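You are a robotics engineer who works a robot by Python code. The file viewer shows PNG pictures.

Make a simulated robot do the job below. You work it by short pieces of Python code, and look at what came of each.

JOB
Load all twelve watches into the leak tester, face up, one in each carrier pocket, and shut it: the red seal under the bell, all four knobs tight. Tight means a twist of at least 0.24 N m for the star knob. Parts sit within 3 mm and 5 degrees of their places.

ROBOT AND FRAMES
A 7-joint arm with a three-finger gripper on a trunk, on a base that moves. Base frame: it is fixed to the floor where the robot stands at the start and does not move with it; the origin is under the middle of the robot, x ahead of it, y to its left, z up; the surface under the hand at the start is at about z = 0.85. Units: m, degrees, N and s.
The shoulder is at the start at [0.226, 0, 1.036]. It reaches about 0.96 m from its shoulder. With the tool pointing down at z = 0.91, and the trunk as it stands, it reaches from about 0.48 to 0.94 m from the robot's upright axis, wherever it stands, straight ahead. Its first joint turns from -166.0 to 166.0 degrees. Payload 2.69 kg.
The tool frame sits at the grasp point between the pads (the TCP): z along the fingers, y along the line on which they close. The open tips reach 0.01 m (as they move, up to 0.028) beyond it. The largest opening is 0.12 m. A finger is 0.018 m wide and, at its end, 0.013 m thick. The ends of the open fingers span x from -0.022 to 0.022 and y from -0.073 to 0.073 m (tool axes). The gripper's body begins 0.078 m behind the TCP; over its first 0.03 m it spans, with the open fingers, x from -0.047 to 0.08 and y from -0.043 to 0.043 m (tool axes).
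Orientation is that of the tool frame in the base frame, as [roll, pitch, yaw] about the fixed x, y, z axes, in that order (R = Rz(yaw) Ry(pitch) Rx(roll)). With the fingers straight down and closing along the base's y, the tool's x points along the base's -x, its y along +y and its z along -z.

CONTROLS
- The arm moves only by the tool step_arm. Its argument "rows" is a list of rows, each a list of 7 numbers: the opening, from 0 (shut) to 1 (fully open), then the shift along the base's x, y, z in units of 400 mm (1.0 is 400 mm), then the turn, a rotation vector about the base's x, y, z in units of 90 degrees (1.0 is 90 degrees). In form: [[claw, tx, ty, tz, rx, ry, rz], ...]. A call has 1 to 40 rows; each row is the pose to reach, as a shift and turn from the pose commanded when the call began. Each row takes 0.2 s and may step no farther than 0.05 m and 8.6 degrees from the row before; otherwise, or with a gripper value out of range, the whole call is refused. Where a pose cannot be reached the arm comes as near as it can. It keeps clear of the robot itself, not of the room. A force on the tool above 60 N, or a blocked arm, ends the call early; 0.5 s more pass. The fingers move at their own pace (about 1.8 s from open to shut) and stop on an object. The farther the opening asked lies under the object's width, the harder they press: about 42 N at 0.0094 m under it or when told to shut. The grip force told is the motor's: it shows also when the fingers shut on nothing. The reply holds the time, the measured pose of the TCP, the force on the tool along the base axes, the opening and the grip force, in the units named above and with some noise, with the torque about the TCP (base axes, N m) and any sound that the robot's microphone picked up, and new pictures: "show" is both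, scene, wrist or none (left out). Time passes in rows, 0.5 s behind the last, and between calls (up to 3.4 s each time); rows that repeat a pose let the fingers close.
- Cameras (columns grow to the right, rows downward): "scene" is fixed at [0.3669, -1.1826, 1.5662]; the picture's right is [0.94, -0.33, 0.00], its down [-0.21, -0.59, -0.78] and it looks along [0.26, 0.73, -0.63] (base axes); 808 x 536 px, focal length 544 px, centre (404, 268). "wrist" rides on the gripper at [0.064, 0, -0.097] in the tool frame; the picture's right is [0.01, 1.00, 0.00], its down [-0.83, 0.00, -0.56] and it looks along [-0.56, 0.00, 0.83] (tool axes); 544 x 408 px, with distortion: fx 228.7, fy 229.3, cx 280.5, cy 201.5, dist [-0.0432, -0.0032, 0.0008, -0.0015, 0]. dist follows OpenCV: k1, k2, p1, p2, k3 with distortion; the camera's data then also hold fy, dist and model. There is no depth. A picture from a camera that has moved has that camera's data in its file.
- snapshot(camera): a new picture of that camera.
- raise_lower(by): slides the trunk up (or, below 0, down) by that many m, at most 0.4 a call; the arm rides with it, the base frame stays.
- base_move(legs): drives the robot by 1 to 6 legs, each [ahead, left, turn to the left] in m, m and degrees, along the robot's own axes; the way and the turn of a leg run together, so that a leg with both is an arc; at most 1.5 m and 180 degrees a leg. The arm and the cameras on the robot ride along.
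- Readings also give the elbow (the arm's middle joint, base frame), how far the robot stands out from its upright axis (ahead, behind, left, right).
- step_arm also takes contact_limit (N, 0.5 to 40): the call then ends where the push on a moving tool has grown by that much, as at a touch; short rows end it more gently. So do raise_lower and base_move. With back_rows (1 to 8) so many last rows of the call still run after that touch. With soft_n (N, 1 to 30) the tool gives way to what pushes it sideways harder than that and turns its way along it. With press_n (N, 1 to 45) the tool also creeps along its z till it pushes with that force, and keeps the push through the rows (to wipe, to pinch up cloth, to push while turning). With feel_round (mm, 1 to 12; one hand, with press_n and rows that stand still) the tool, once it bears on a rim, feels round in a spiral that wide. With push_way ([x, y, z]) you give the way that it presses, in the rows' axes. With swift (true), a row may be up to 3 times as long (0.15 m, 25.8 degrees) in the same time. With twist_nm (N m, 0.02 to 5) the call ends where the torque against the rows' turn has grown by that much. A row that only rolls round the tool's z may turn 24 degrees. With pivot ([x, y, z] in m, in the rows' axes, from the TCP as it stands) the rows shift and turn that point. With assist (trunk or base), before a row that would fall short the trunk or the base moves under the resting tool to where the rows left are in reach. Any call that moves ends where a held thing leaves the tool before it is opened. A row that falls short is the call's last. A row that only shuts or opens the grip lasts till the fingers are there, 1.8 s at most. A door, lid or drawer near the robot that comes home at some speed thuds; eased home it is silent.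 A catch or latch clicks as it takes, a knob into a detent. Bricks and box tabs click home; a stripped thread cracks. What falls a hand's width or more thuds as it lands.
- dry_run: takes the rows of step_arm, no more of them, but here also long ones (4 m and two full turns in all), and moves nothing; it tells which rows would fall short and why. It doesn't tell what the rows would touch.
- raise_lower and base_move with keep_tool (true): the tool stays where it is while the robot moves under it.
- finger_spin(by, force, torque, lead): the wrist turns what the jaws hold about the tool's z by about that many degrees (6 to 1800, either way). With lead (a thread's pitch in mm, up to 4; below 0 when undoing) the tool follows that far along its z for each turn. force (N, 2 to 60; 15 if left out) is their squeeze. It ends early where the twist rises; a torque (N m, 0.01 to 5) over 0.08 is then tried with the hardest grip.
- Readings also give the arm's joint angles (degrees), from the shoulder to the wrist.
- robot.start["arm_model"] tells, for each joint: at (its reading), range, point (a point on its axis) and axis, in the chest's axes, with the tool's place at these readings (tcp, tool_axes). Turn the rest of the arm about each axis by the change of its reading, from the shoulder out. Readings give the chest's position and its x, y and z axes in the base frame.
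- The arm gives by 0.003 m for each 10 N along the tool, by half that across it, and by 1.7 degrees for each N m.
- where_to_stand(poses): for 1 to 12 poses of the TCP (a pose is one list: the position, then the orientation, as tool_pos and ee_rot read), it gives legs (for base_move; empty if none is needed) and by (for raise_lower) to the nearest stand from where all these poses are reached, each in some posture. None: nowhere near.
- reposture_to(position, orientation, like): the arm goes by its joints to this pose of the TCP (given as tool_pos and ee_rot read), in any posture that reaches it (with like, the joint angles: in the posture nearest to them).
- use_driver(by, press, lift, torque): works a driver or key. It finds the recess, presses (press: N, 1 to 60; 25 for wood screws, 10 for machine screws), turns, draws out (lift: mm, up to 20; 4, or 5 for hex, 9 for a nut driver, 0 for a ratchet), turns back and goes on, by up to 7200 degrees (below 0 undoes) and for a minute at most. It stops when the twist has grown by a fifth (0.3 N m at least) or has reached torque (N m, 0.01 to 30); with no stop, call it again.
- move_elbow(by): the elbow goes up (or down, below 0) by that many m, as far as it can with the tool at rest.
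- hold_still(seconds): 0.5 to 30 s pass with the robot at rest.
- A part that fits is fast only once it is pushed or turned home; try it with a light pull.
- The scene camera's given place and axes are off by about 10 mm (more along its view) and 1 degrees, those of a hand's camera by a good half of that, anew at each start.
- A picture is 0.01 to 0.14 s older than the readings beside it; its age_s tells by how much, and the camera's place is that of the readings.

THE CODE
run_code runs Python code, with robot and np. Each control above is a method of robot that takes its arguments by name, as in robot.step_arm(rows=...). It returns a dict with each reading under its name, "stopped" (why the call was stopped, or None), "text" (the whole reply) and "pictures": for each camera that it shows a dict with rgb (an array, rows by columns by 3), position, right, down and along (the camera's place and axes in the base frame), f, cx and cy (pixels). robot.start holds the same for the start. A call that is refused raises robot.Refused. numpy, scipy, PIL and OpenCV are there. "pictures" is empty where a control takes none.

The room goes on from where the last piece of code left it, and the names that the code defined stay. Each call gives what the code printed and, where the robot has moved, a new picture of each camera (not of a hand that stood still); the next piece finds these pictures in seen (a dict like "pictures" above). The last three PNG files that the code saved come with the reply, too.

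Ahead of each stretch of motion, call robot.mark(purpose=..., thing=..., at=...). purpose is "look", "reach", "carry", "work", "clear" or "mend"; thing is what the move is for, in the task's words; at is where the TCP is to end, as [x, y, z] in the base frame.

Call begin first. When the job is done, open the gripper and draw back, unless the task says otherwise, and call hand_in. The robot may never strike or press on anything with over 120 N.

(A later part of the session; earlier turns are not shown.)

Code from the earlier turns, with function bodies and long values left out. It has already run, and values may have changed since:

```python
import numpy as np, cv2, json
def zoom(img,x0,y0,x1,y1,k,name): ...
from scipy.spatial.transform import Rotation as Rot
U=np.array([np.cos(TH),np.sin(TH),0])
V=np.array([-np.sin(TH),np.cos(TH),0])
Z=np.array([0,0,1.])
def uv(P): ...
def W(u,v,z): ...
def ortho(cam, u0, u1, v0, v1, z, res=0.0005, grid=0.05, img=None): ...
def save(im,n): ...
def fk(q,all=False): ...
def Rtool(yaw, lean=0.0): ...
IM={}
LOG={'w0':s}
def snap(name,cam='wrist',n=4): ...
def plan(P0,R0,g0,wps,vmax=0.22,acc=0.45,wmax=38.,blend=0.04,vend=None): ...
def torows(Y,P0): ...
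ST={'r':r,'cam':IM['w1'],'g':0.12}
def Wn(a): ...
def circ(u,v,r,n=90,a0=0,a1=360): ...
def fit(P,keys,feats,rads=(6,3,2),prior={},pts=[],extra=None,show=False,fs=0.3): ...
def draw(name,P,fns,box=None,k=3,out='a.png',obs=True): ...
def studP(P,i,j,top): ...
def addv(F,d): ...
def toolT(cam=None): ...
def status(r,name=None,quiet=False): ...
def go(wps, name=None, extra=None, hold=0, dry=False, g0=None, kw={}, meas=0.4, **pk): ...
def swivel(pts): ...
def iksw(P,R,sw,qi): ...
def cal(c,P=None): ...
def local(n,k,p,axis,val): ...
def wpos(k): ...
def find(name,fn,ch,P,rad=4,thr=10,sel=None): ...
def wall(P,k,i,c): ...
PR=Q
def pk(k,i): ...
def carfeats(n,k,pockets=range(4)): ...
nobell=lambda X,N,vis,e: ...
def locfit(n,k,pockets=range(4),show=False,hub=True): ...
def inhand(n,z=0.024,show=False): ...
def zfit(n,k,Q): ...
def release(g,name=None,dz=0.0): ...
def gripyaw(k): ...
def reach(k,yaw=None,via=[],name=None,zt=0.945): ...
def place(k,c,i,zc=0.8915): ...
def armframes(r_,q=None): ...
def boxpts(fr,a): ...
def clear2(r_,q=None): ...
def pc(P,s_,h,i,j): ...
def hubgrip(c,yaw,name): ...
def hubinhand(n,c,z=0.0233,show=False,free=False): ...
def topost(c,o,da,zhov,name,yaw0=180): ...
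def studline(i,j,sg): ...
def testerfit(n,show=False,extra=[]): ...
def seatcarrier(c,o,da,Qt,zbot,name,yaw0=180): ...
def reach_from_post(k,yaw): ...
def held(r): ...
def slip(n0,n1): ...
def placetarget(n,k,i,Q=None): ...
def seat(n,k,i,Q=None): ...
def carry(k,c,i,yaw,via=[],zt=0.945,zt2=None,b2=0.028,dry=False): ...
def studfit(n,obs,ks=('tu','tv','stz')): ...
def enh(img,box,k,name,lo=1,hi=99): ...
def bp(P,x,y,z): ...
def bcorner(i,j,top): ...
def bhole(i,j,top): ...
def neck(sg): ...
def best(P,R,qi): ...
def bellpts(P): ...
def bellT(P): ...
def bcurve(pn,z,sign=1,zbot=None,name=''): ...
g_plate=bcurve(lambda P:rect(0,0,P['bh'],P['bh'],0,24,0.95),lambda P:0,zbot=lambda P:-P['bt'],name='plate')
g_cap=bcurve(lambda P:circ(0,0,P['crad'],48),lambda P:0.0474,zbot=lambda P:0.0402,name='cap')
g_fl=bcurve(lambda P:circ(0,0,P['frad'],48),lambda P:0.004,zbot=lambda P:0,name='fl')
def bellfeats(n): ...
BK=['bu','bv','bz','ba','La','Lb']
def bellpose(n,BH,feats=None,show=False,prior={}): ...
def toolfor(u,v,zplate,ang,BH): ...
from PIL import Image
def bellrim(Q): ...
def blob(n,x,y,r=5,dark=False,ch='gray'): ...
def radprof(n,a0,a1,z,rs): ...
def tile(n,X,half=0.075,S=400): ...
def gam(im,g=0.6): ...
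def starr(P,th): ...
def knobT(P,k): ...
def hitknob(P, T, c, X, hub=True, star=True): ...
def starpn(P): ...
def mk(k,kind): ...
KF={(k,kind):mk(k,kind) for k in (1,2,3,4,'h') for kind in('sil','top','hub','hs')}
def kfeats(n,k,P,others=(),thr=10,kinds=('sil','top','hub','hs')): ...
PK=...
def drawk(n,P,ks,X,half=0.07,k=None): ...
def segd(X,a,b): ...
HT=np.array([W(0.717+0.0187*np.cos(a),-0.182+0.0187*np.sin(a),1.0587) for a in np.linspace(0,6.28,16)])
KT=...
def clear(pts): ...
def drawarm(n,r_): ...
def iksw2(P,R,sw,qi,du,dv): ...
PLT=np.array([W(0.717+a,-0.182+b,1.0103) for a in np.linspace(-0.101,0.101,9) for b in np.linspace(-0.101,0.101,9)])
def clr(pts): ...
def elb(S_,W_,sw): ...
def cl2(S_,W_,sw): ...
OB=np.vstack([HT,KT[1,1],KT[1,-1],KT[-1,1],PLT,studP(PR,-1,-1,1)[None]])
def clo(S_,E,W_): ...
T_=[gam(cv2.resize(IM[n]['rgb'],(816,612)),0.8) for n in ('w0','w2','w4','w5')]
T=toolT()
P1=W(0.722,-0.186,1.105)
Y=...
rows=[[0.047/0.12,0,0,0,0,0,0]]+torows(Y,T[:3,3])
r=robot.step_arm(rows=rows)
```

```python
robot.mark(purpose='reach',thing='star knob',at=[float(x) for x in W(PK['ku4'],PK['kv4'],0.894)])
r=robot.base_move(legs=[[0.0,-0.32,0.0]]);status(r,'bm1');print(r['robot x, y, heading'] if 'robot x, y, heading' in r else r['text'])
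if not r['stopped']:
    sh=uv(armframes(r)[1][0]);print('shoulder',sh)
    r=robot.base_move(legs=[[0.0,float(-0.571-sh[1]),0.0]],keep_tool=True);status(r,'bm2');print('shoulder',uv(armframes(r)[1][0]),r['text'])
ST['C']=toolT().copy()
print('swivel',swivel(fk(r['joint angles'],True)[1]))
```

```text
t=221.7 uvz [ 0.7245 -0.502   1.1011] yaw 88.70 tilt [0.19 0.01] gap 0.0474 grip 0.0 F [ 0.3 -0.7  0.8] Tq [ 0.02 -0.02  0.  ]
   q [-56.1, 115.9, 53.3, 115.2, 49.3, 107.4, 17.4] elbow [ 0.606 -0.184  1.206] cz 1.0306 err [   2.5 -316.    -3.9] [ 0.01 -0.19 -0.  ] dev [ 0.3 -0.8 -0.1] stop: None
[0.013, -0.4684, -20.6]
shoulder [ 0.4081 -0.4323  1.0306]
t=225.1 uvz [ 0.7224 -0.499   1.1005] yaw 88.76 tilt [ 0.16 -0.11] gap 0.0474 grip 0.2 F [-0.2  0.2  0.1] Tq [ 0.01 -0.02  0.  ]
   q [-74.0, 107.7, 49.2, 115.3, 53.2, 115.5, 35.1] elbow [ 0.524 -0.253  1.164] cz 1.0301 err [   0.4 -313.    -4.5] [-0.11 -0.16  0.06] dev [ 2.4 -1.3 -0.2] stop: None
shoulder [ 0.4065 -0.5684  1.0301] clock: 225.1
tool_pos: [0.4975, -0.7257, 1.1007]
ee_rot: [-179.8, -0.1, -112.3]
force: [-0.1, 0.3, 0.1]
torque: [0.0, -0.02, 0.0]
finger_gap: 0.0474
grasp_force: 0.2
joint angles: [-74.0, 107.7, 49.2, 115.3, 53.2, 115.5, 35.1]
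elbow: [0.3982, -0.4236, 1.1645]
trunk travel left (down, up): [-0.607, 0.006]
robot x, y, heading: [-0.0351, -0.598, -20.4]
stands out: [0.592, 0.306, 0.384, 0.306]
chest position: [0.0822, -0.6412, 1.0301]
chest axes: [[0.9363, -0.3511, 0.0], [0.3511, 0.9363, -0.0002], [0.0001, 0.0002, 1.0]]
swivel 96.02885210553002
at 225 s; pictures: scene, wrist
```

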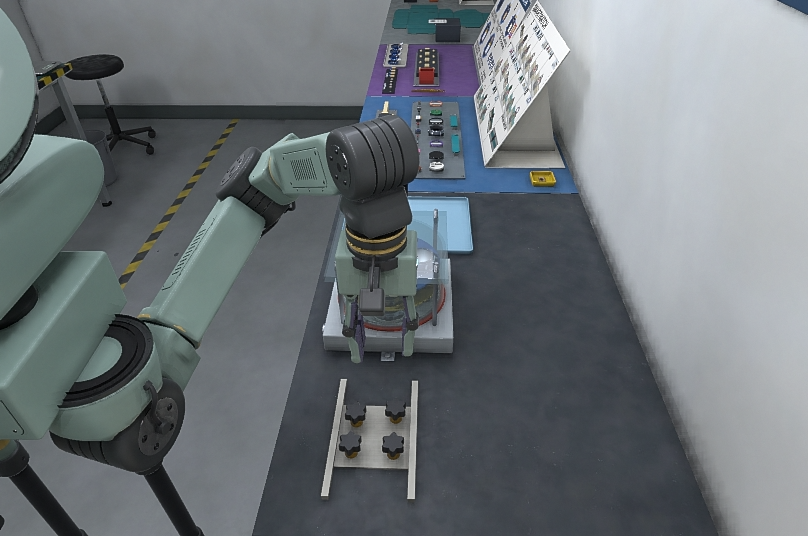

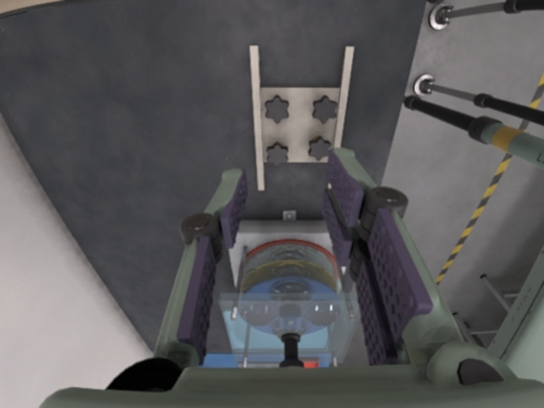

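```python
def knobfit(n,ks,P=None,keys=('ku','kv','ka'),others=None,rads=(3,2,2),show=False):
    P={a:b for a,b in (P or PK).items() if not a.startswith(n+'_')};P0=dict(P)
    for rad in rads:
        fe=sum([kfeats(n,k,P,[o for o in (others if others is not None else ks) if o!=k]) for k in ks],[])
        P=fit(P,[a+str(k) for k in ks for a in keys],fe,rads=(rad,),show=show and rad==rads[-1])
    for k in ks: print('knob',k,{a:round(float(P[a+str(k)]),4) for a in keys if a!='ka'},'yaw %.1f'%np.degrees(P['ka%s'%k]),'d mm',[round(1000*float(P[a+str(k)]-P0[a+str(k)]),1) for a in keys if a in('ku','kv','kz')])
    return P
Pk=knobfit('bm2',(1,2,3,4))
def armclear(r_):
    pts=[f[0] for f in armframes(r_)];print('swivel %.1f'%swivel(fk(r_['joint angles'],True)[1]),'clear upper/fore',np.round(clo(pts[1],pts[3],pts[5]),3))
Pt=W(PK['ku4'],PK['kv4'],0.930)
r=go([(Pt,Rtool(89.3),0.043)],name='ak4',vmax=0.18,acc=0.3,meas=1);armclear(r)
Pk=knobfit('ak4',(1,2,3,4),show=True)
save(drawk('ak4',Pk,(1,2,3,4),W(0.71,-0.49,0.88),half=0.07),'a.png')
```

```text
knob 1 {'ku': 0.6707, 'kv': -0.4472} yaw 88.2 d mm [-1.6, 1.4]
knob 2 {'ku': 0.7318, 'kv': -0.4395} yaw 89.0 d mm [-1.6, 1.5]
knob 3 {'ku': 0.6674, 'kv': -0.5012} yaw 89.2 d mm [-1.8, 1.7]
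knob 4 {'ku': 0.7304, 'kv': -0.5022} yaw 88.7 d mm [-1.8, 1.7]
t=227.4 uvz [ 0.7339 -0.5056  0.9296] yaw 89.04 tilt [ 0.34 -0.07] gap 0.0426 grip 0.1 F [ 0.1 -1.2  1.2] Tq [0.04 0.01 0.01]
   q [-80.2, 103.7, 71.2, 132.0, 67.5, 94.0, 36.5] elbow [ 0.501 -0.232  1.127] cz 1.0287 err [ 1.7 -1.6 -0.4] [-0.06 -0.34 -0.26] dev [-1.  -0.6  0.1] stop: None
swivel 84.5 clear upper/fore [0.164 0.138]
   ak4 sil2 12 med 0.00 mad 0.27
   ak4 top2 22 med 0.06 mad 0.09
   ak4 hub2 17 med -0.21 mad 0.22
   ak4 hs2 2 med 0.22 mad 0.22
   ak4 sil3 25 med 0.07 mad 0.27
   ak4 top3 17 med 0.45 mad 0.45
   ak4 hub3 10 med -0.11 mad 0.12
   ak4 sil4 56 med -0.35 mad 0.38
   ak4 top4 22 med 0.54 mad 0.54
   ak4 hub4 2 med -0.10 mad 0.10
   ak4 sil2 12 med 0.00 mad 0.27
   ak4 top2 22 med 0.06 mad 0.09
   ak4 hub2 17 med -0.21 mad 0.22
   ak4 hs2 2 med 0.22 mad 0.22
   ak4 sil3 25 med 0.08 mad 0.27
   ak4 top3 17 med 0.45 mad 0.45
   ak4 hub3 10 med -0.11 mad 0.13
   ak4 sil4 56 med -0.34 mad 0.38
   ak4 top4 22 med 0.54 mad 0.54
   ak4 hub4 2 med -0.10 mad 0.10
knob 1 {'ku': 0.6701, 'kv': -5.8349} yaw -1916.4 d mm [-2.1, -5386.3]
knob 2 {'ku': 0.7334, 'kv': -0.4406} yaw 88.8 d mm [-0.0, 0.4]
knob 3 {'ku': 0.6692, 'kv': -0.5024} yaw 89.8 d mm [-0.0, 0.5]
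knob 4 {'ku': 0.7321, 'kv': -0.5037} yaw 89.2 d mm [-0.1, 0.2]
at 227 s; pictures: scene, wrist, a.png
```

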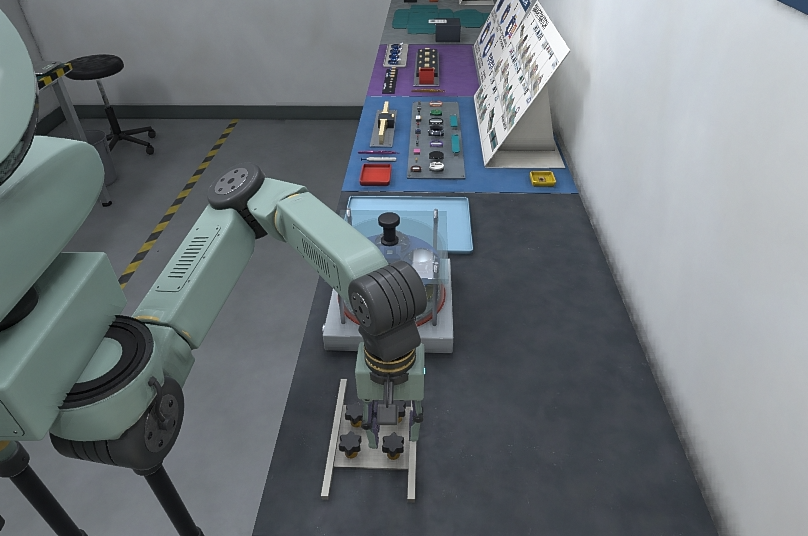

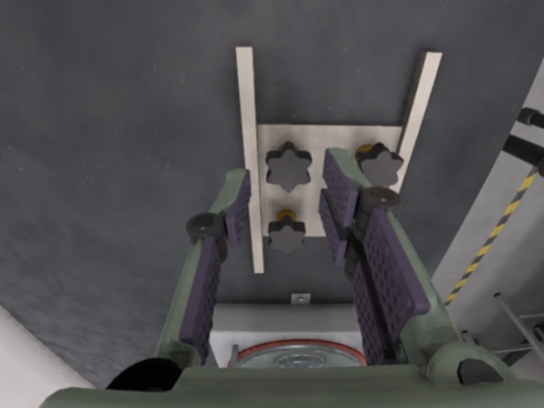

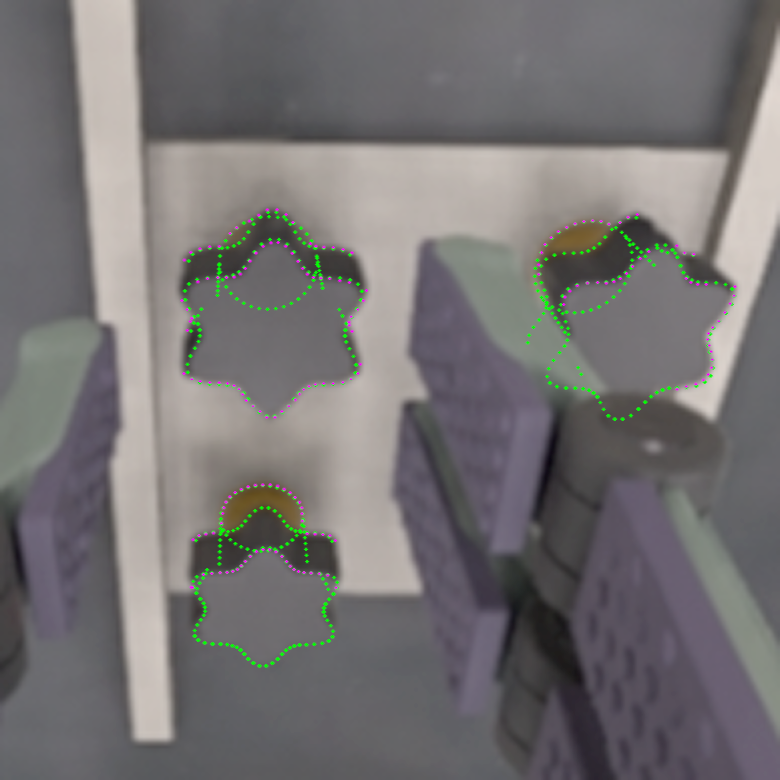

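```python
Pk=knobfit('ak4',(4,),others=(2,3))
Pt=W(Pk['ku4'],Pk['kv4'],0.8945)
r=go([(Pt+[0,0,0.022],Rtool(89.1),None),(Pt,None,None)],name='gk4',vmax=0.06,acc=0.12,meas=0.8,blend=0.008);armclear(r)
Pk=knobfit('gk4',(4,),others=(2,3),keys=('ku','kv','ka','kz') if False else ('ku','kv','ka'),show=True)
print('knob in tool',1000*(np.linalg.inv(toolT())@knobT(Pk,4))[:3,3])
save(drawk('gk4',Pk,(4,),W(0.732,-0.5,0.88),half=0.045),'a.png')
```

```text
knob 4 {'ku': 0.7321, 'kv': -0.5037} yaw 89.2 d mm [-0.1, 0.2]
t=228.8 uvz [ 0.7323 -0.5035  0.8945] yaw 89.09 tilt [-0.22 -0.06] gap 0.0429 grip 0.0 F [0.4 0.3 0.4] Tq [-0.    0.03  0.  ]
   q [-80.4, 101.6, 76.2, 134.0, 71.9, 91.7, 36.1] elbow [ 0.497 -0.226  1.11 ] cz 1.0287 err [0.2 0.3 0. ] [-0.06  0.22 -0.01] dev [ 0.2 -0.2 -0.3] stop: None
swivel 84.4 clear upper/fore [0.154 0.119]
   gk4 sil4 45 med -0.10 mad 0.30
   gk4 top4 22 med 0.63 mad 0.63
   gk4 hub4 6 med -0.08 mad 0.08
   gk4 sil4 45 med -0.10 mad 0.30
   gk4 top4 22 med 0.62 mad 0.62
   gk4 hub4 6 med -0.08 mad 0.08
knob 4 {'ku': 0.7321, 'kv': -0.503} yaw 88.9 d mm [-0.1, 1.0]
knob in tool [-0.509   0.129  12.3832]
at 229 s; pictures: scene, wrist, a.png
```

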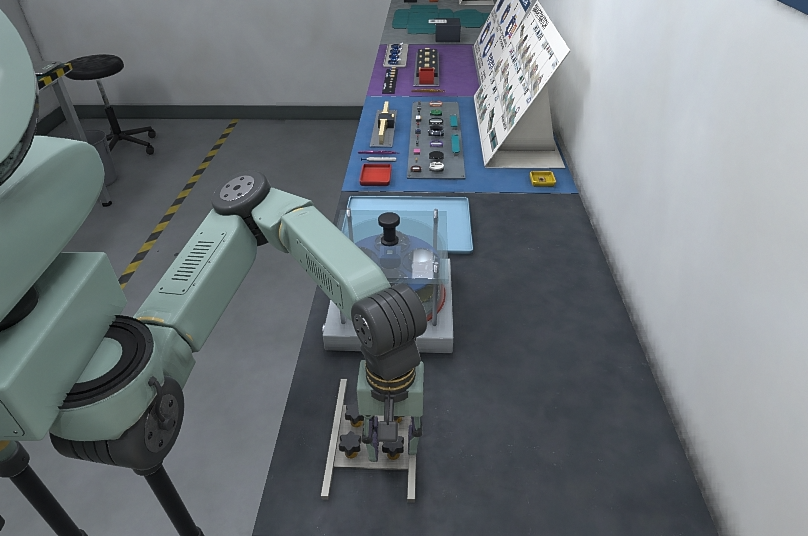

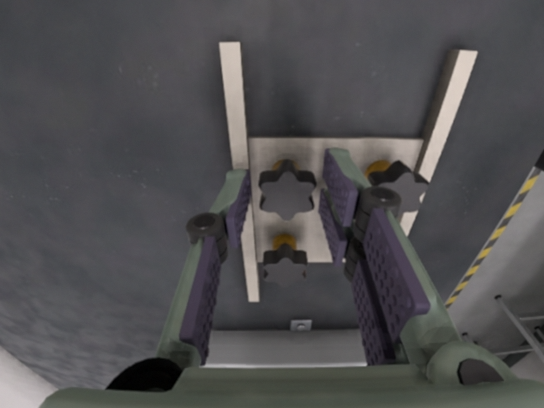

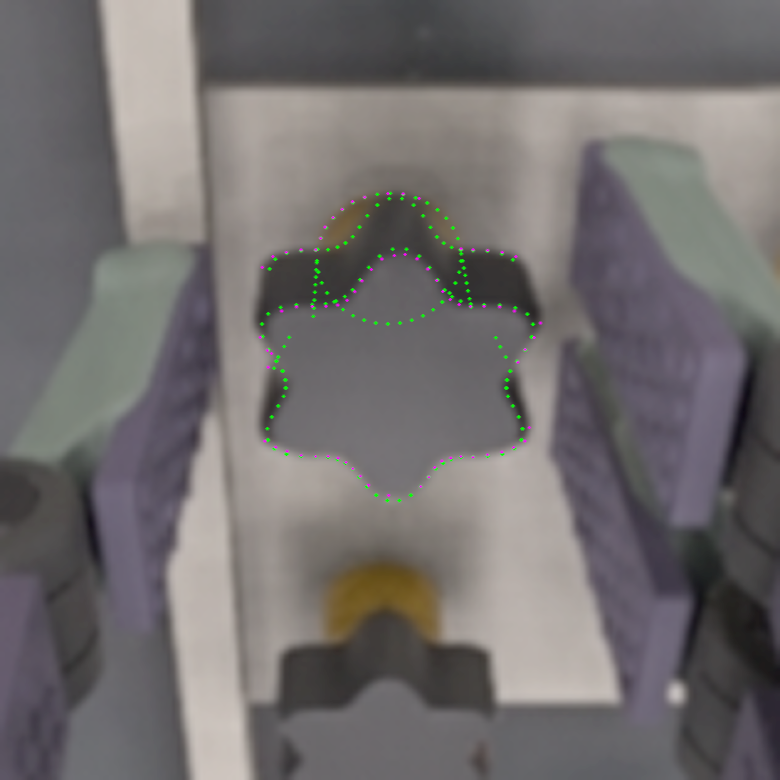

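```python
rows=[[0.018/0.12,0,0,0,0,0,0]]
r=robot.step_arm(rows=rows);ST['g']=0.018;status(r,'ck4')
def inhand(n,KH0=None,show=False,free=('ku','kv','ka'),prior={}):
    # fit the held knob; KH0: guess of knob in tool
    T=IM[n]['T']@KH0;P={a:b for a,b in PK.items() if not a.startswith(n+'_')};x=uv(T[:3,3]);Rl=np.c_[U,V,Z].T@T[:3,:3];zv=Rl[:,2]
    P.update(kuh=x[0],kvh=x[1],kzh=x[2],kxh=-zv[1],kyh=zv[0],kah=np.arctan2(Rl[1,0],Rl[0,0]));P0=dict(P)
    for rad in (3,2,2):
        P=fit(P,[a+'h' for a in free],kfeats(n,'h',P,thr=6),rads=(rad,),show=show and rad==2,prior={a+'h':(P0[a+'h'],s_) for a,s_ in prior.items()})
    KH=np.linalg.inv(IM[n]['T'])@knobT(P,'h');b=KH@np.array([0,0,-P['kH'],1])
    print('in tool: top',np.round(1000*KH[:3,3],2),'hub bottom',np.round(1000*b[:3],2),'axis',np.round(np.degrees(KH[:2,2]),2),'lobe %.1f'%np.degrees(np.arctan2(KH[1,0],KH[0,0])))
    return P,KH
KH0=np.linalg.inv(IM['gk4']['T'])@knobT(Pk,4)
Ph,KH=inhand('ck4',KH0)
Ph2,KH2=inhand('ck4',KH0,free=('ku','kv','kz','ka','kx','ky'),prior={'kz':0.001,'kx':0.03,'ky':0.03})
Ph2,KH2=inhand('gk4',KH0,free=('ku','kv','kz','ka','kx','ky'),prior={'kz':0.001,'kx':0.03,'ky':0.03})
save(drawk('ck4',Ph,('h',),W(0.732,-0.5,0.88),half=0.045),'a.png')
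```

```text
t=229.8 uvz [ 0.7323 -0.5035  0.8945] yaw 89.09 tilt [-0.23 -0.06] gap 0.0308 grip 40.6 F [0.9 1.1 0.6] Tq [ 0.05  0.03 -0.02]
   q [-80.4, 101.6, 76.2, 134.0, 71.9, 91.7, 36.1] elbow [ 0.497 -0.226  1.11 ] cz 1.0287 err [0.2 0.3 0. ] [-0.06  0.23 -0.01] dev [ 0.2 -0.2 -0.3] stop: None
   >> mean force: [-0.12, -0.17, 0.06]
in tool: top [-0.6  -0.08 12.38] hub bottom [-0.64 -0.2  43.07] axis [0.06 0.21] lobe -179.6
in tool: top [-0.75 -0.08 12.38] hub bottom [ 0.   -0.07 43.06] axis [-1.41 -0.03] lobe -179.8
in tool: top [-0.88  0.21 12.77] hub bottom [-0.03  0.12 43.45] axis [-1.58  0.18] lobe 180.0
at 230 s; pictures: scene, wrist, a.png
```

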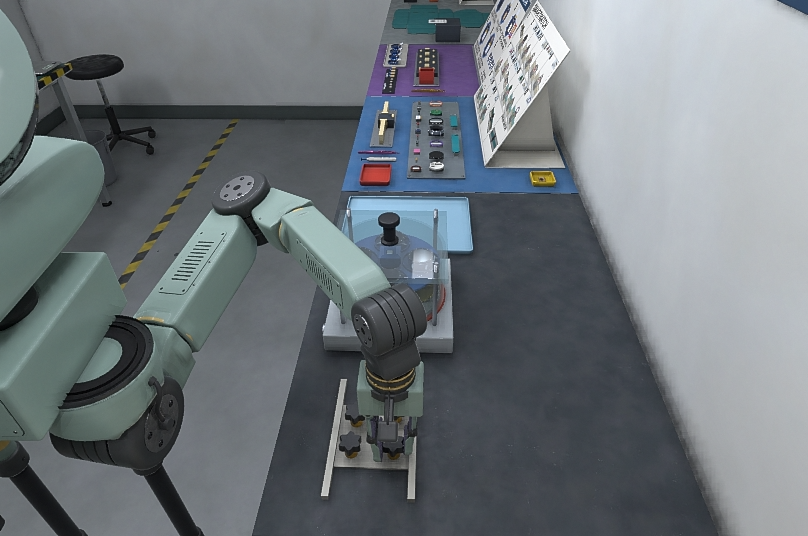

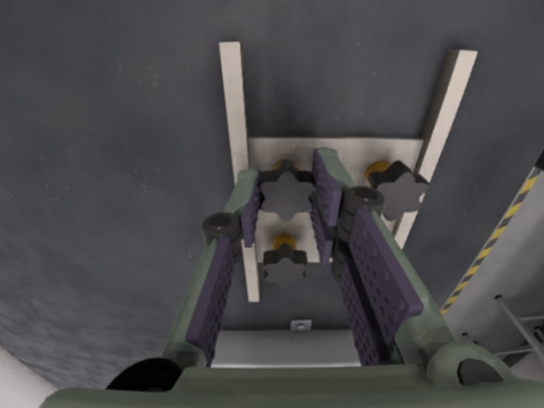

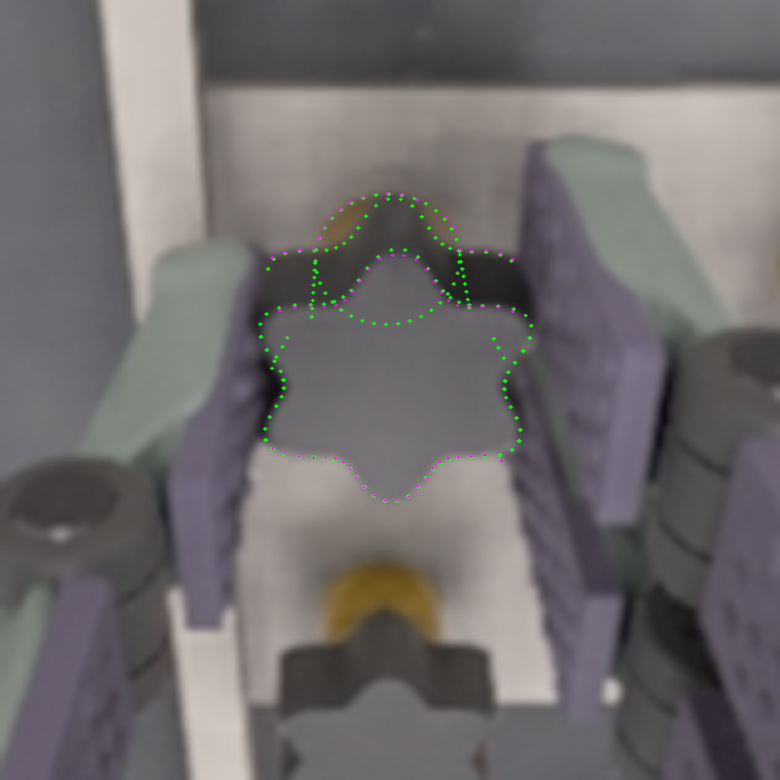

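```python
print([l for l in ST['r']['text'].split('\n') if 'allow' in l], [ (n,[l for l in LOG[n]['text'].split('\n') if 'allow' in l],LOG[n]['joint angles'][6]) for n in ('bl1','bl3','ak4','gk4','h11','hW','g41')])
for (i,j) in [(1,-1),(-1,1),(1,1),(-1,-1)]:
    for z in (1.075,1.053):
        q,pts,e=iksw(studP(PR,i,j,1)*[1,1,0]+[0,0,z],Rtool(89),85,[-85,105,53,90,56,100,50]);print(i,j,z,q.round(0),e.round(5),np.round(clo(pts[1],pts[3],pts[5]),3))
for k in (1,2,3):
    q,pts,e=iksw(W(PK['ku%d'%k],PK['kv%d'%k],0.8945),Rtool(89),85,[-85,105,73,130,70,90,50]);print(k,q.round(0))
```

```text
["joints allow a turn about the tool's z of: [140.0, -80.0]"] [('bl1', ["joints allow a turn about the tool's z of: [150.0, -200.0]"], 15.0), ('bl3', ["joints allow a turn about the tool's z of: [160.0, -60.0]"], 15.8), ('ak4', ["joints allow a turn about the tool's z of: [140.0, -50.0]"], 36.5), ('gk4', ["joints allow a turn about the tool's z of: [140.0, -80.0]"], 36.1), ('h11', ["joints allow a turn about the tool's z of: [10.0, -330.0]"], 160.1), ('hW', ["joints allow a turn about the tool's z of: [250.0, -100.0]"], -75.4), ('g41', ["joints allow a turn about the tool's z of: [210.0, -100.0]"], -37.6)]
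1 -1 1.075 [-87. 114.  71.  88.  65. 108.  83.] 0.0 [0.223 0.211]
1 -1 1.053 [-88. 113.  73.  90.  66. 106.  82.] 0.0 [0.22  0.199]
-1 1 1.075 [-109.  114.   74.   81.   67.  108.  112.] 0.0 [0.292 0.246]
-1 1 1.053 [-110.  113.   75.   84.   68.  106.  111.] 0.0 [0.292 0.229]
1 1 1.075 [-80. 114.  82.  55.  74. 110. 112.] 0.0 [0.197 0.191]
1 1 1.053 [-81. 112.  82.  58.  74. 108. 110.] 0.0 [0.195 0.178]
-1 -1 1.075 [-116.  114.   61.  109.   57.  107.   87.] 0.0 [0.313 0.268]
-1 -1 1.053 [-116.  112.   63.  112.   58.  105.   86.] 0.0 [0.312 0.249]
1 [-97. 101.  73. 141.  70.  92.  46.]
2 [-89. 101.  77. 131.  73.  92.  48.]
3 [-89. 101.  72. 144.  69.  92.  34.]
at 230 s; pictures: none, as the robot has not moved
```

```python
def tcpfor(S_,zb,R,KH):
    # TCP such that the hub's bottom centre is at (S_, zb)
    b=(KH@np.array([0,0,-PK['kH'],1]))[:3];return np.array([S_[0],S_[1],zb])-R@b
KH=KH.copy();KH[0,3]=-0.0004;KH[1,3]=0.0;KH[:3,:3]=Rot.from_euler('z',0).as_matrix()@np.array([[-1,0,0],[0,1,0],[0,0,-1.]])
PS=dict(PR);PS.update(tu=0.7170,tv=-0.1822,ta=-0.0197,stz=1.0265)
S1=studP(PS,1,-1,1);Ye=327
P0=toolT()[:3,3];Pe=tcpfor(S1,1.0315,Rtool(Ye),KH);print(uv(Pe))
wps=[(P0+[0,0,0.045],Rtool(89.1),None),(W(0.745,-0.465,1.03),Rtool(150),None),(W(0.775,-0.375,1.085),Rtool(225),None),(Pe+[0,0,0.012]-0.02*V-0.005*U,Rtool(305),None),(Pe,Rtool(Ye),None)]
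Y=go(wps,dry=True,vmax=0.16,acc=0.3,wmax=42,blend=0.03)
for y in Y[::2]: print(uv(y[:3]).round(3),np.degrees(y[3:6]).round(0))
```

```text
[ 0.7969 -0.2654  1.0746]
32 every row is in reach
[ 0.732 -0.504  0.901] [-0. -0.  0.]
[ 0.734 -0.499  0.945] [-0. -0.  7.]
[ 0.737 -0.489  0.975] [ 0. -0. 24.]
[ 0.741 -0.478  0.999] [ 0. -0. 40.]
[ 0.745 -0.466  1.022] [ 0. -0. 57.]
[ 0.75  -0.449  1.039] [ 0. -0. 74.]
[ 0.757 -0.43   1.052] [ 0. -0. 90.]
[ 0.763 -0.41   1.064] [  0.  -0. 107.]
[ 0.77  -0.39   1.075] [  0.  -0. 124.]
[ 0.775 -0.37   1.082] [  0.  -0. 140.]
[ 0.779 -0.351  1.085] [  0.  -0. 157.]
[ 0.783 -0.333  1.086] [  0.  -0. 174.]
[ 0.786 -0.314  1.086] [  0.   0. 190.]
[ 0.79  -0.296  1.085] [  0.   0. 207.]
[ 0.794 -0.279  1.081] [  0.   0. 224.]
[ 0.796 -0.267  1.075] [  0.   0. 236.]
at 230 s; pictures: scene, wrist
```

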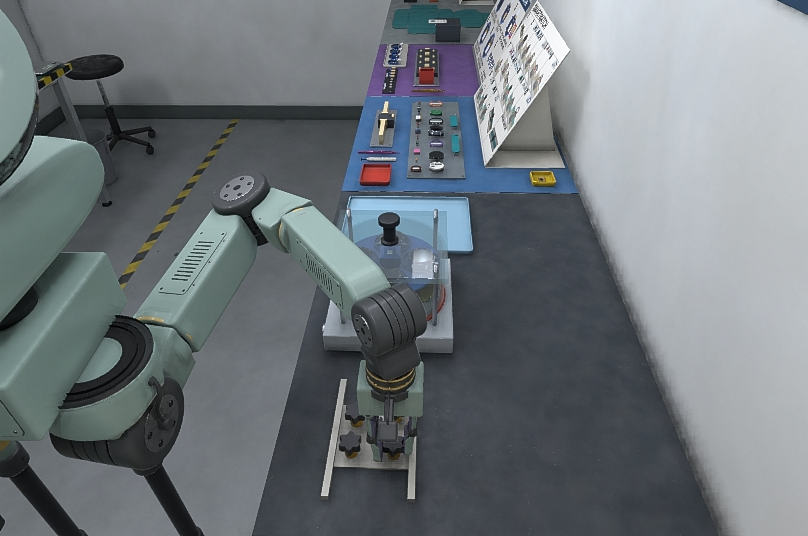

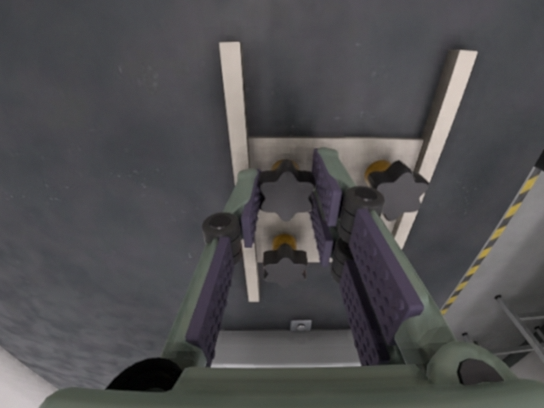

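```python
robot.mark(purpose='carry',thing='star knob',at=[float(x) for x in Pe-[0,0,0.006]])
r=go(wps,name='hk4',vmax=0.16,acc=0.3,wmax=42,blend=0.03,meas=0.5);armclear(r)
print([l for l in r['text'].split('\n') if 'allow' in l])
Ph,KHm=inhand('hk4',KH)
snap('sK','scene',6)
def studcurves(P,i,j):
    s=uv(studP(P,i,j,1));return [Wn(np.c_[circ(s[0],s[1],rr,24)[0],np.full(24,z)]) for rr,z in((0.004,P['stz']),(0.0055,1.0103))]
im=draw('hk4',Ph,[KF['h','top'],KF['h','hub']]+studcurves(PS,1,-1)+studcurves(PS,-1,-1)+studcurves(PS,1,1),k=3,out='b.png',obs=False)
zoom(IM['sK']['rgb'],390,200,480,300,10,'a.png')
```

```text
t=236.6 uvz [ 0.796  -0.2652  1.075 ] yaw -32.72 tilt [0.01 0.06] gap 0.0308 grip 41.6 F [ 0.2  0.1 -0.7] Tq [ 0.03 -0.01  0.01]
   q [-86.3, 112.4, 69.9, 87.8, 67.1, 109.4, -156.3] elbow [ 0.463 -0.242  1.179] cz 1.0299 err [-0.8  0.3  0.4] [ 0.06 -0.01  0.28] dev [-0.4 -0.6  0.2] stop: None
swivel 87.7 clear upper/fore [0.217 0.205]
["joints allow a turn about the tool's z of: [330.0, -10.0]"]
in tool: top [-0.44 -0.27 12.38] hub bottom [-0.44 -0.27 43.07] axis [-0. -0.] lobe -179.5
at 237 s; pictures: scene, wrist, b.png, a.png
```

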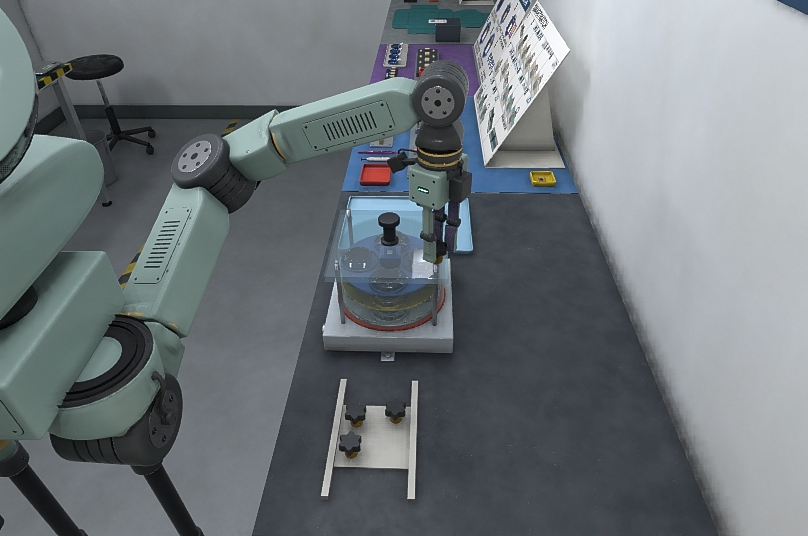

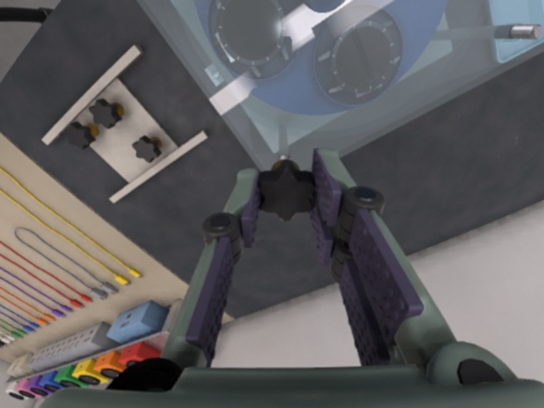

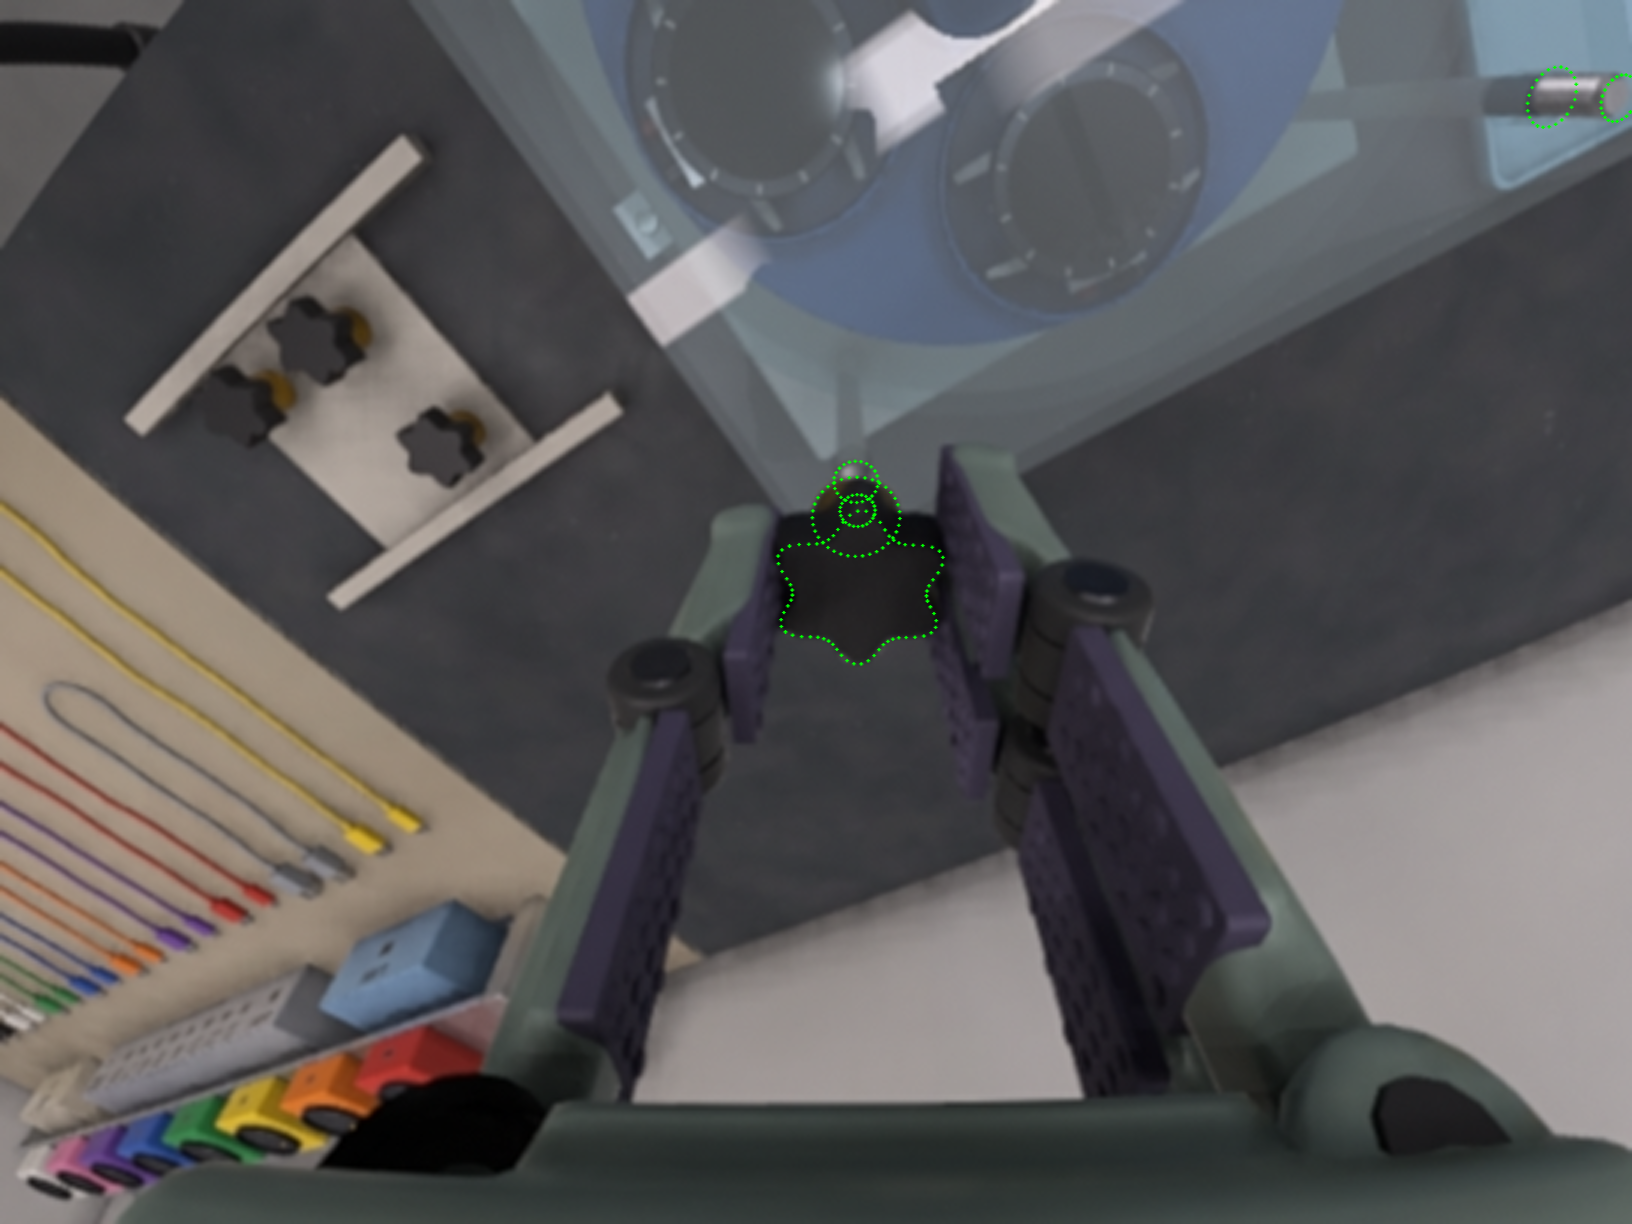

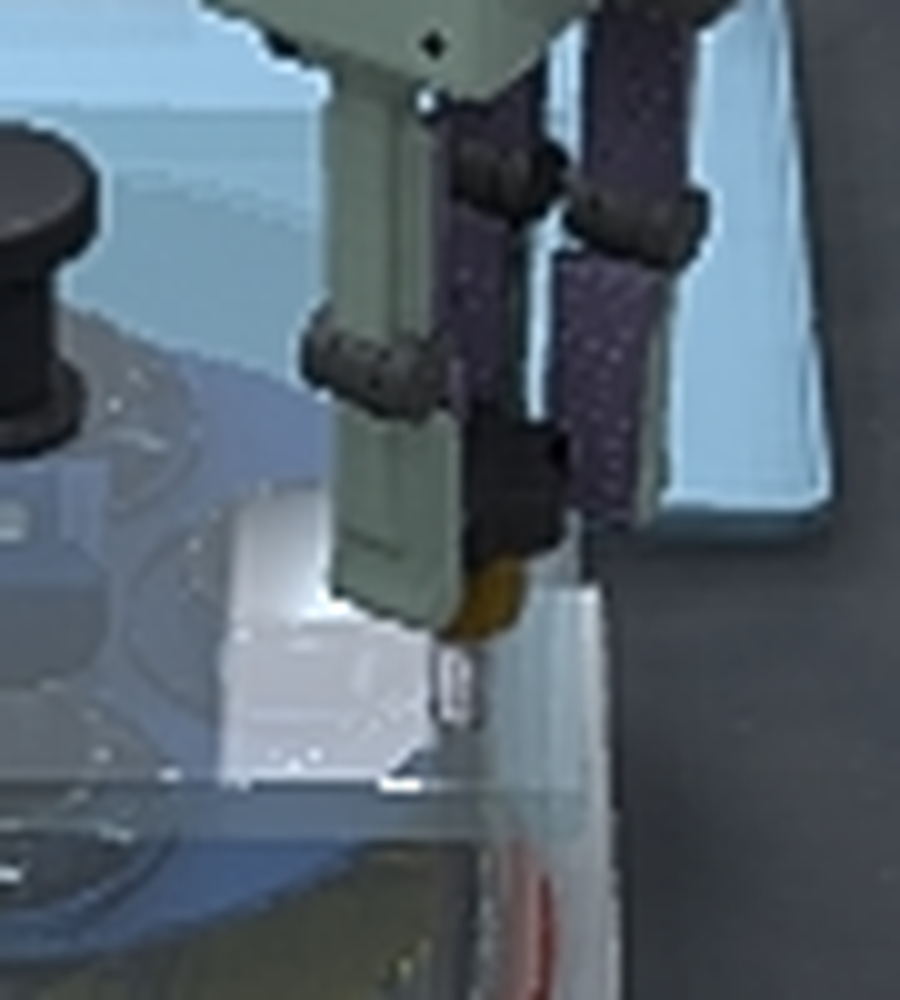

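```python
print(BK)
# bell + studs in the picture taken after letting go
Qb=dict(PR);Qb.update(bu=0.717,bv=-0.182,bz=1.0103,ba=-0.02,La=0,Lb=0)
Qb={a:b for a,b in Qb.items()}
Qb=fit(Qb,['bu','bv','bz','ba'],[('rL',g_plate,'cy',1.5),('rL',g_cap,'dark',8),('rL',g_fl,'dark',8)],rads=(3,2),show=True)
print({k:round(Qb[k],4) for k in ['bu','bv','bz','ba']})
a=blob('rL',484/3-0.33,111/3-0.33,6);b=blob('rL',1279/3-.33,112/3-.33,6)
Ps=studfit('rL',[(1,-1,a,1),(-1,-1,b,1)],ks=('tu','tv','stz','ta'))
print('bell-studs',Qb['bu']-Ps['tu'],Qb['bv']-Ps['tv'],Qb['bz']-Ps['stz'],np.degrees(Qb['ba']-Ps['ta']))
Q2=fit(Qb,['bu','bv'],[('hk4',g_plate,'cy',1.0)],rads=(3,2),show=True);print({k:round(Q2[k],4) for k in ['bu','bv','bz','ba']})
draw('hk4',Q2,[g_plate],k=3,out='b.png')
enh(IM['hk4']['rgb'],(255,100,315,180),12,'a.png') if False else None
save(gam(cv2.resize(IM['hk4']['rgb'][105:185,245:325],None,fx=12,fy=12,interpolation=cv2.INTER_CUBIC),0.7),'a.png')
```

```text
['bu', 'bv', 'bz', 'ba', 'La', 'Lb']
   rL plate 15 med 0.03 mad 0.16
   rL cap 38 med 0.16 mad 0.21
   rL fl 25 med -0.36 mad 0.36
{'bu': np.float64(0.7169), 'bv': np.float64(-0.1815), 'bz': np.float64(1.011), 'ba': np.float64(-0.0199)}
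{'tu': np.float64(0.7164), 'tv': np.float64(-0.1812), 'stz': np.float64(1.0263), 'ta': np.float64(-0.0176)} [-0.  0.  0. -0.]
bell-studs 0.0005249510618768882 -0.0002381868325965486 -0.015303942347767663 -0.1321808930661837
   hk4 plate 24 med -0.06 mad 0.44
{'bu': np.float64(0.717), 'bv': np.float64(-0.1832), 'bz': np.float64(1.011), 'ba': np.float64(-0.0199)}
at 237 s; pictures: b.png, a.png
```

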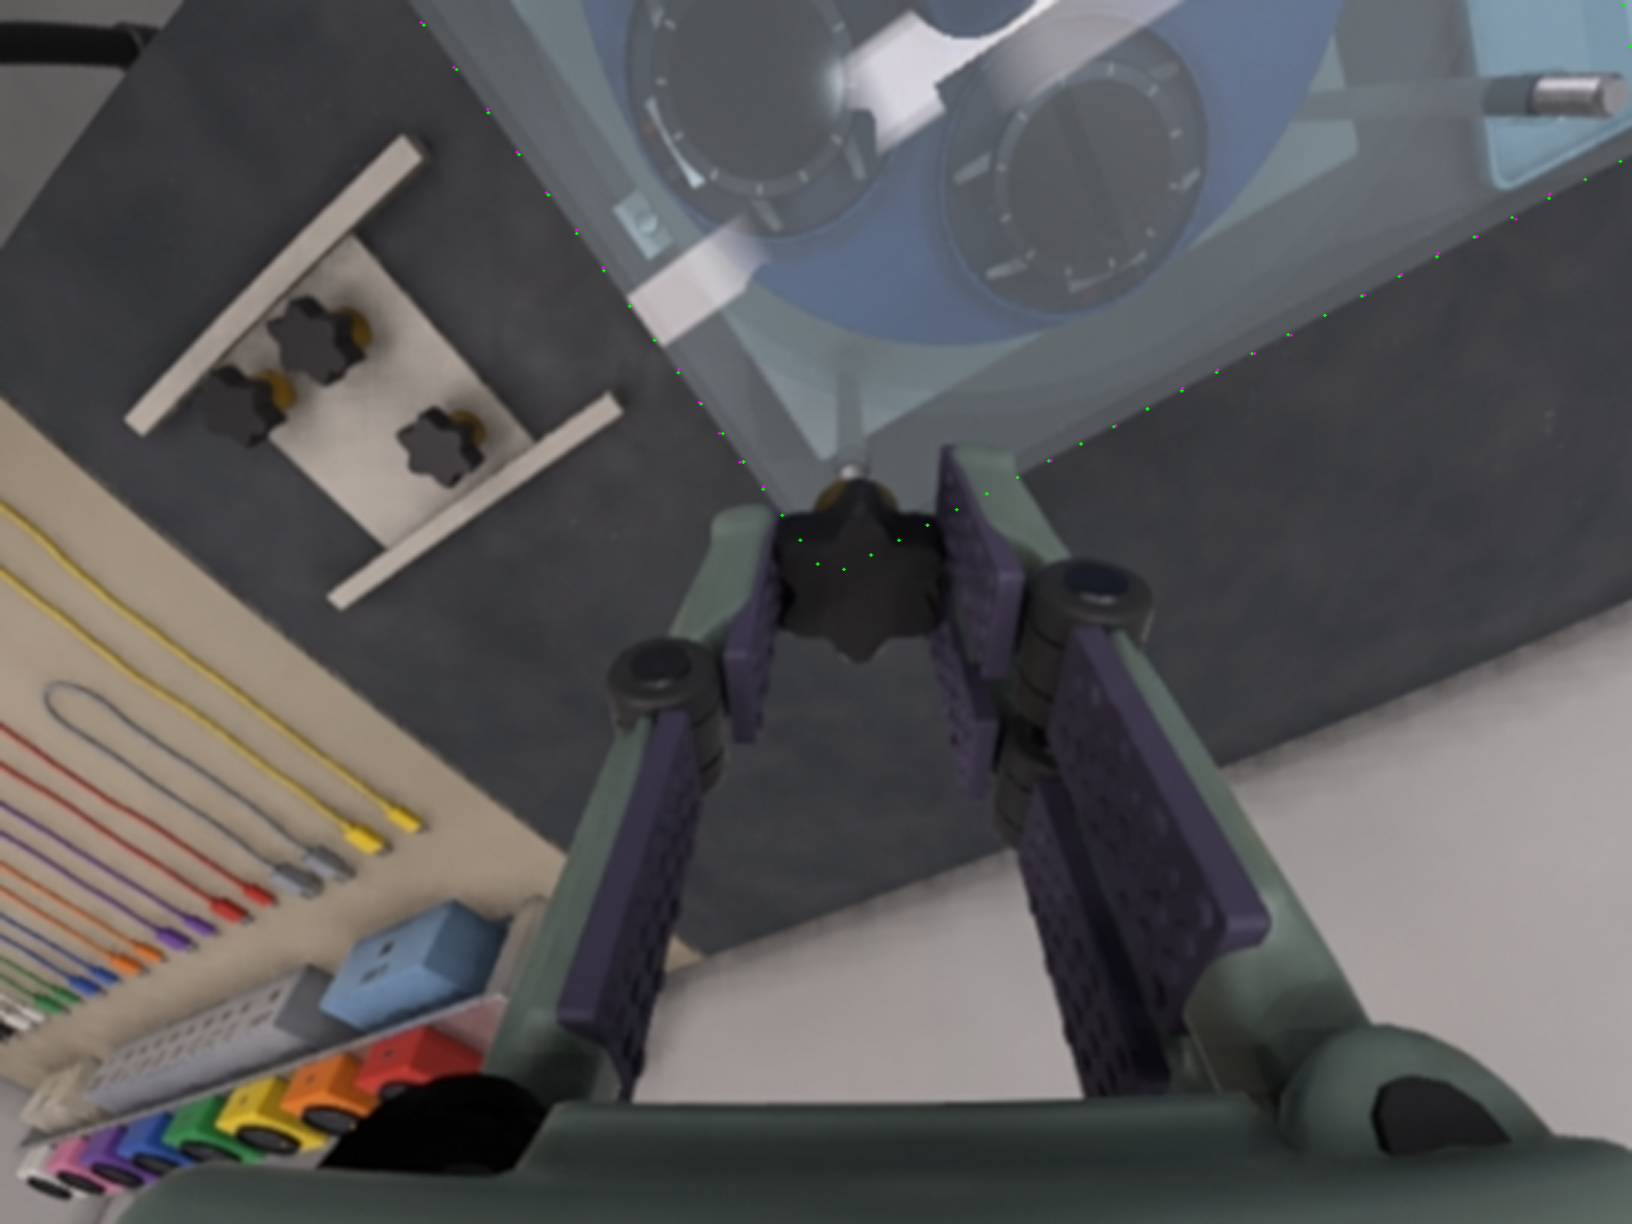

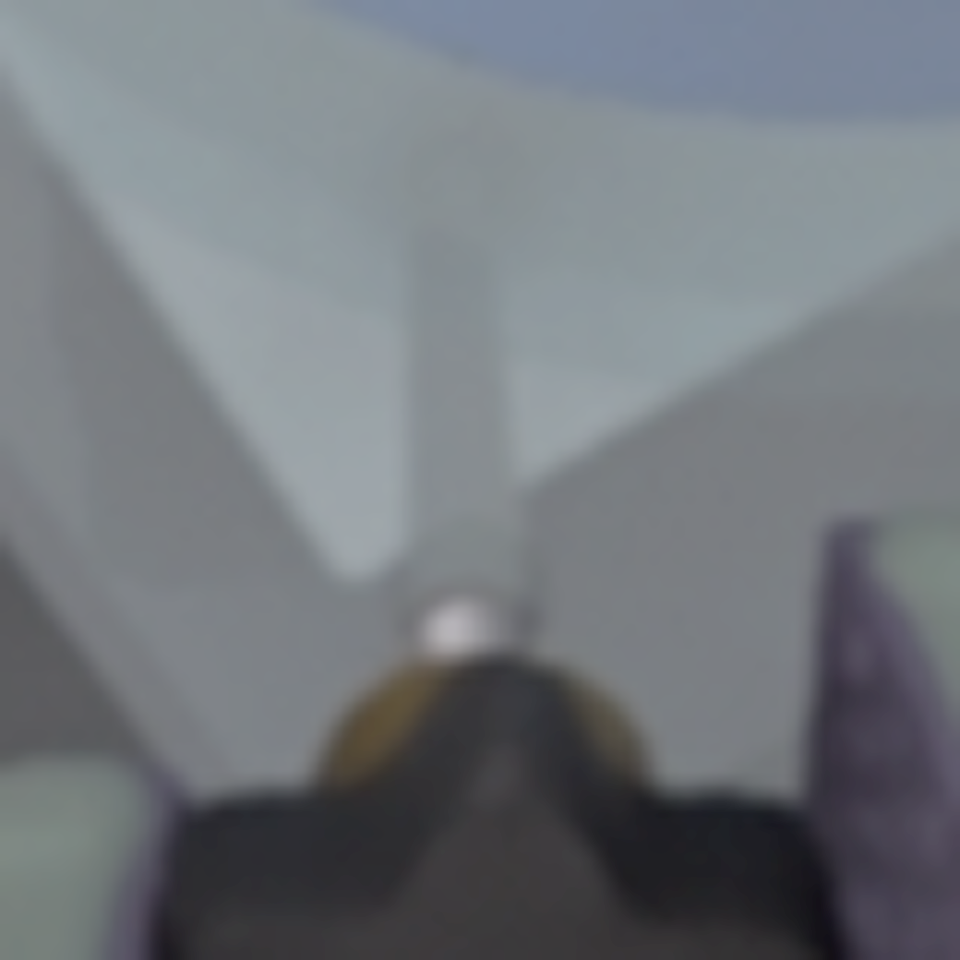

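```python
BOFF=np.array([-0.0005,0.0002])
def localstud(n,i,j,show=False):
    Q2=fit(Qb,['bu','bv'],[(n,g_plate,'cy',1.0)],rads=(3,2),show=show)
    P=dict(PS);P.update(tu=Q2['bu']+BOFF[0],tv=Q2['bv']+BOFF[1],ta=-0.0195);print('local tester centre',round(P['tu'],4),round(P['tv'],4),'n',len(Q2['_obs'][0]['e']),'sd',np.round([1000*Q2['_sd'][k] for k in('bu','bv')],2));return studP(P,i,j,1)
def hubnow(KH): return (toolT()@KH@np.array([0,0,-PK['kH'],1]))[:3]
S1=localstud('hk4',1,-1);KH4=KHm.copy();d=S1-hubnow(KH4);print('to go',1000*uv(d))
T=toolT();Pa=T[:3,3]+[d[0],d[1],-0.002];Pb=Pa+[0,0,-0.021]
r=go([(Pa,None,None),(Pb,None,None)],name='pk4',vmax=0.008,acc=0.03,blend=0.0005,meas=1,kw=dict(contact_limit=3))
Ph,KHm=inhand('pk4',KH4);S1=localstud('pk4',1,-1);print('stud - hub',1000*uv(S1-hubnow(KHm)))
snap('sK','scene',6);zoom(IM['sK']['rgb'],390,200,480,300,10,'a.png')
```

```text
local tester centre 0.7165 -0.183 n 24 sd [0.11 0.1 ]
to go [ 0.4776 -0.8166 -5.3836]
t=238.3 uvz [ 0.797  -0.2667  1.069 ] yaw -32.75 tilt [0.05 0.1 ] gap 0.0308 grip 42.0 F [-0.8  0.4 -0.6] Tq [ 0.03  0.03 -0.04]
   q [-86.4, 112.0, 70.2, 88.6, 67.3, 108.8, -156.7] elbow [ 0.462 -0.244  1.175] cz 1.0299 err [ 0.5 -0.7 17. ] [ 0.04 -0.04 -0.03] dev [ 0.2 -0.5 -1.1] stop: stopped in row 6: the force on the tool changed by as much as was asked; the commanded pose now lies on the row's line, as far along as the tool got
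   >> stopped in row 6: the force on the tool changed by as much as was asked; the commanded pose now lies on the row's line, as far along as the tool got
in tool: top [-0.44 -0.28 12.38] hub bottom [-0.44 -0.28 43.07] axis [-0. -0.] lobe -179.5
local tester centre 0.7163 -0.1823 n 24 sd [0.1 0.1]
stud - hub [-0.7624  1.3087  0.5985]
at 238 s; pictures: scene, wrist, a.png
```

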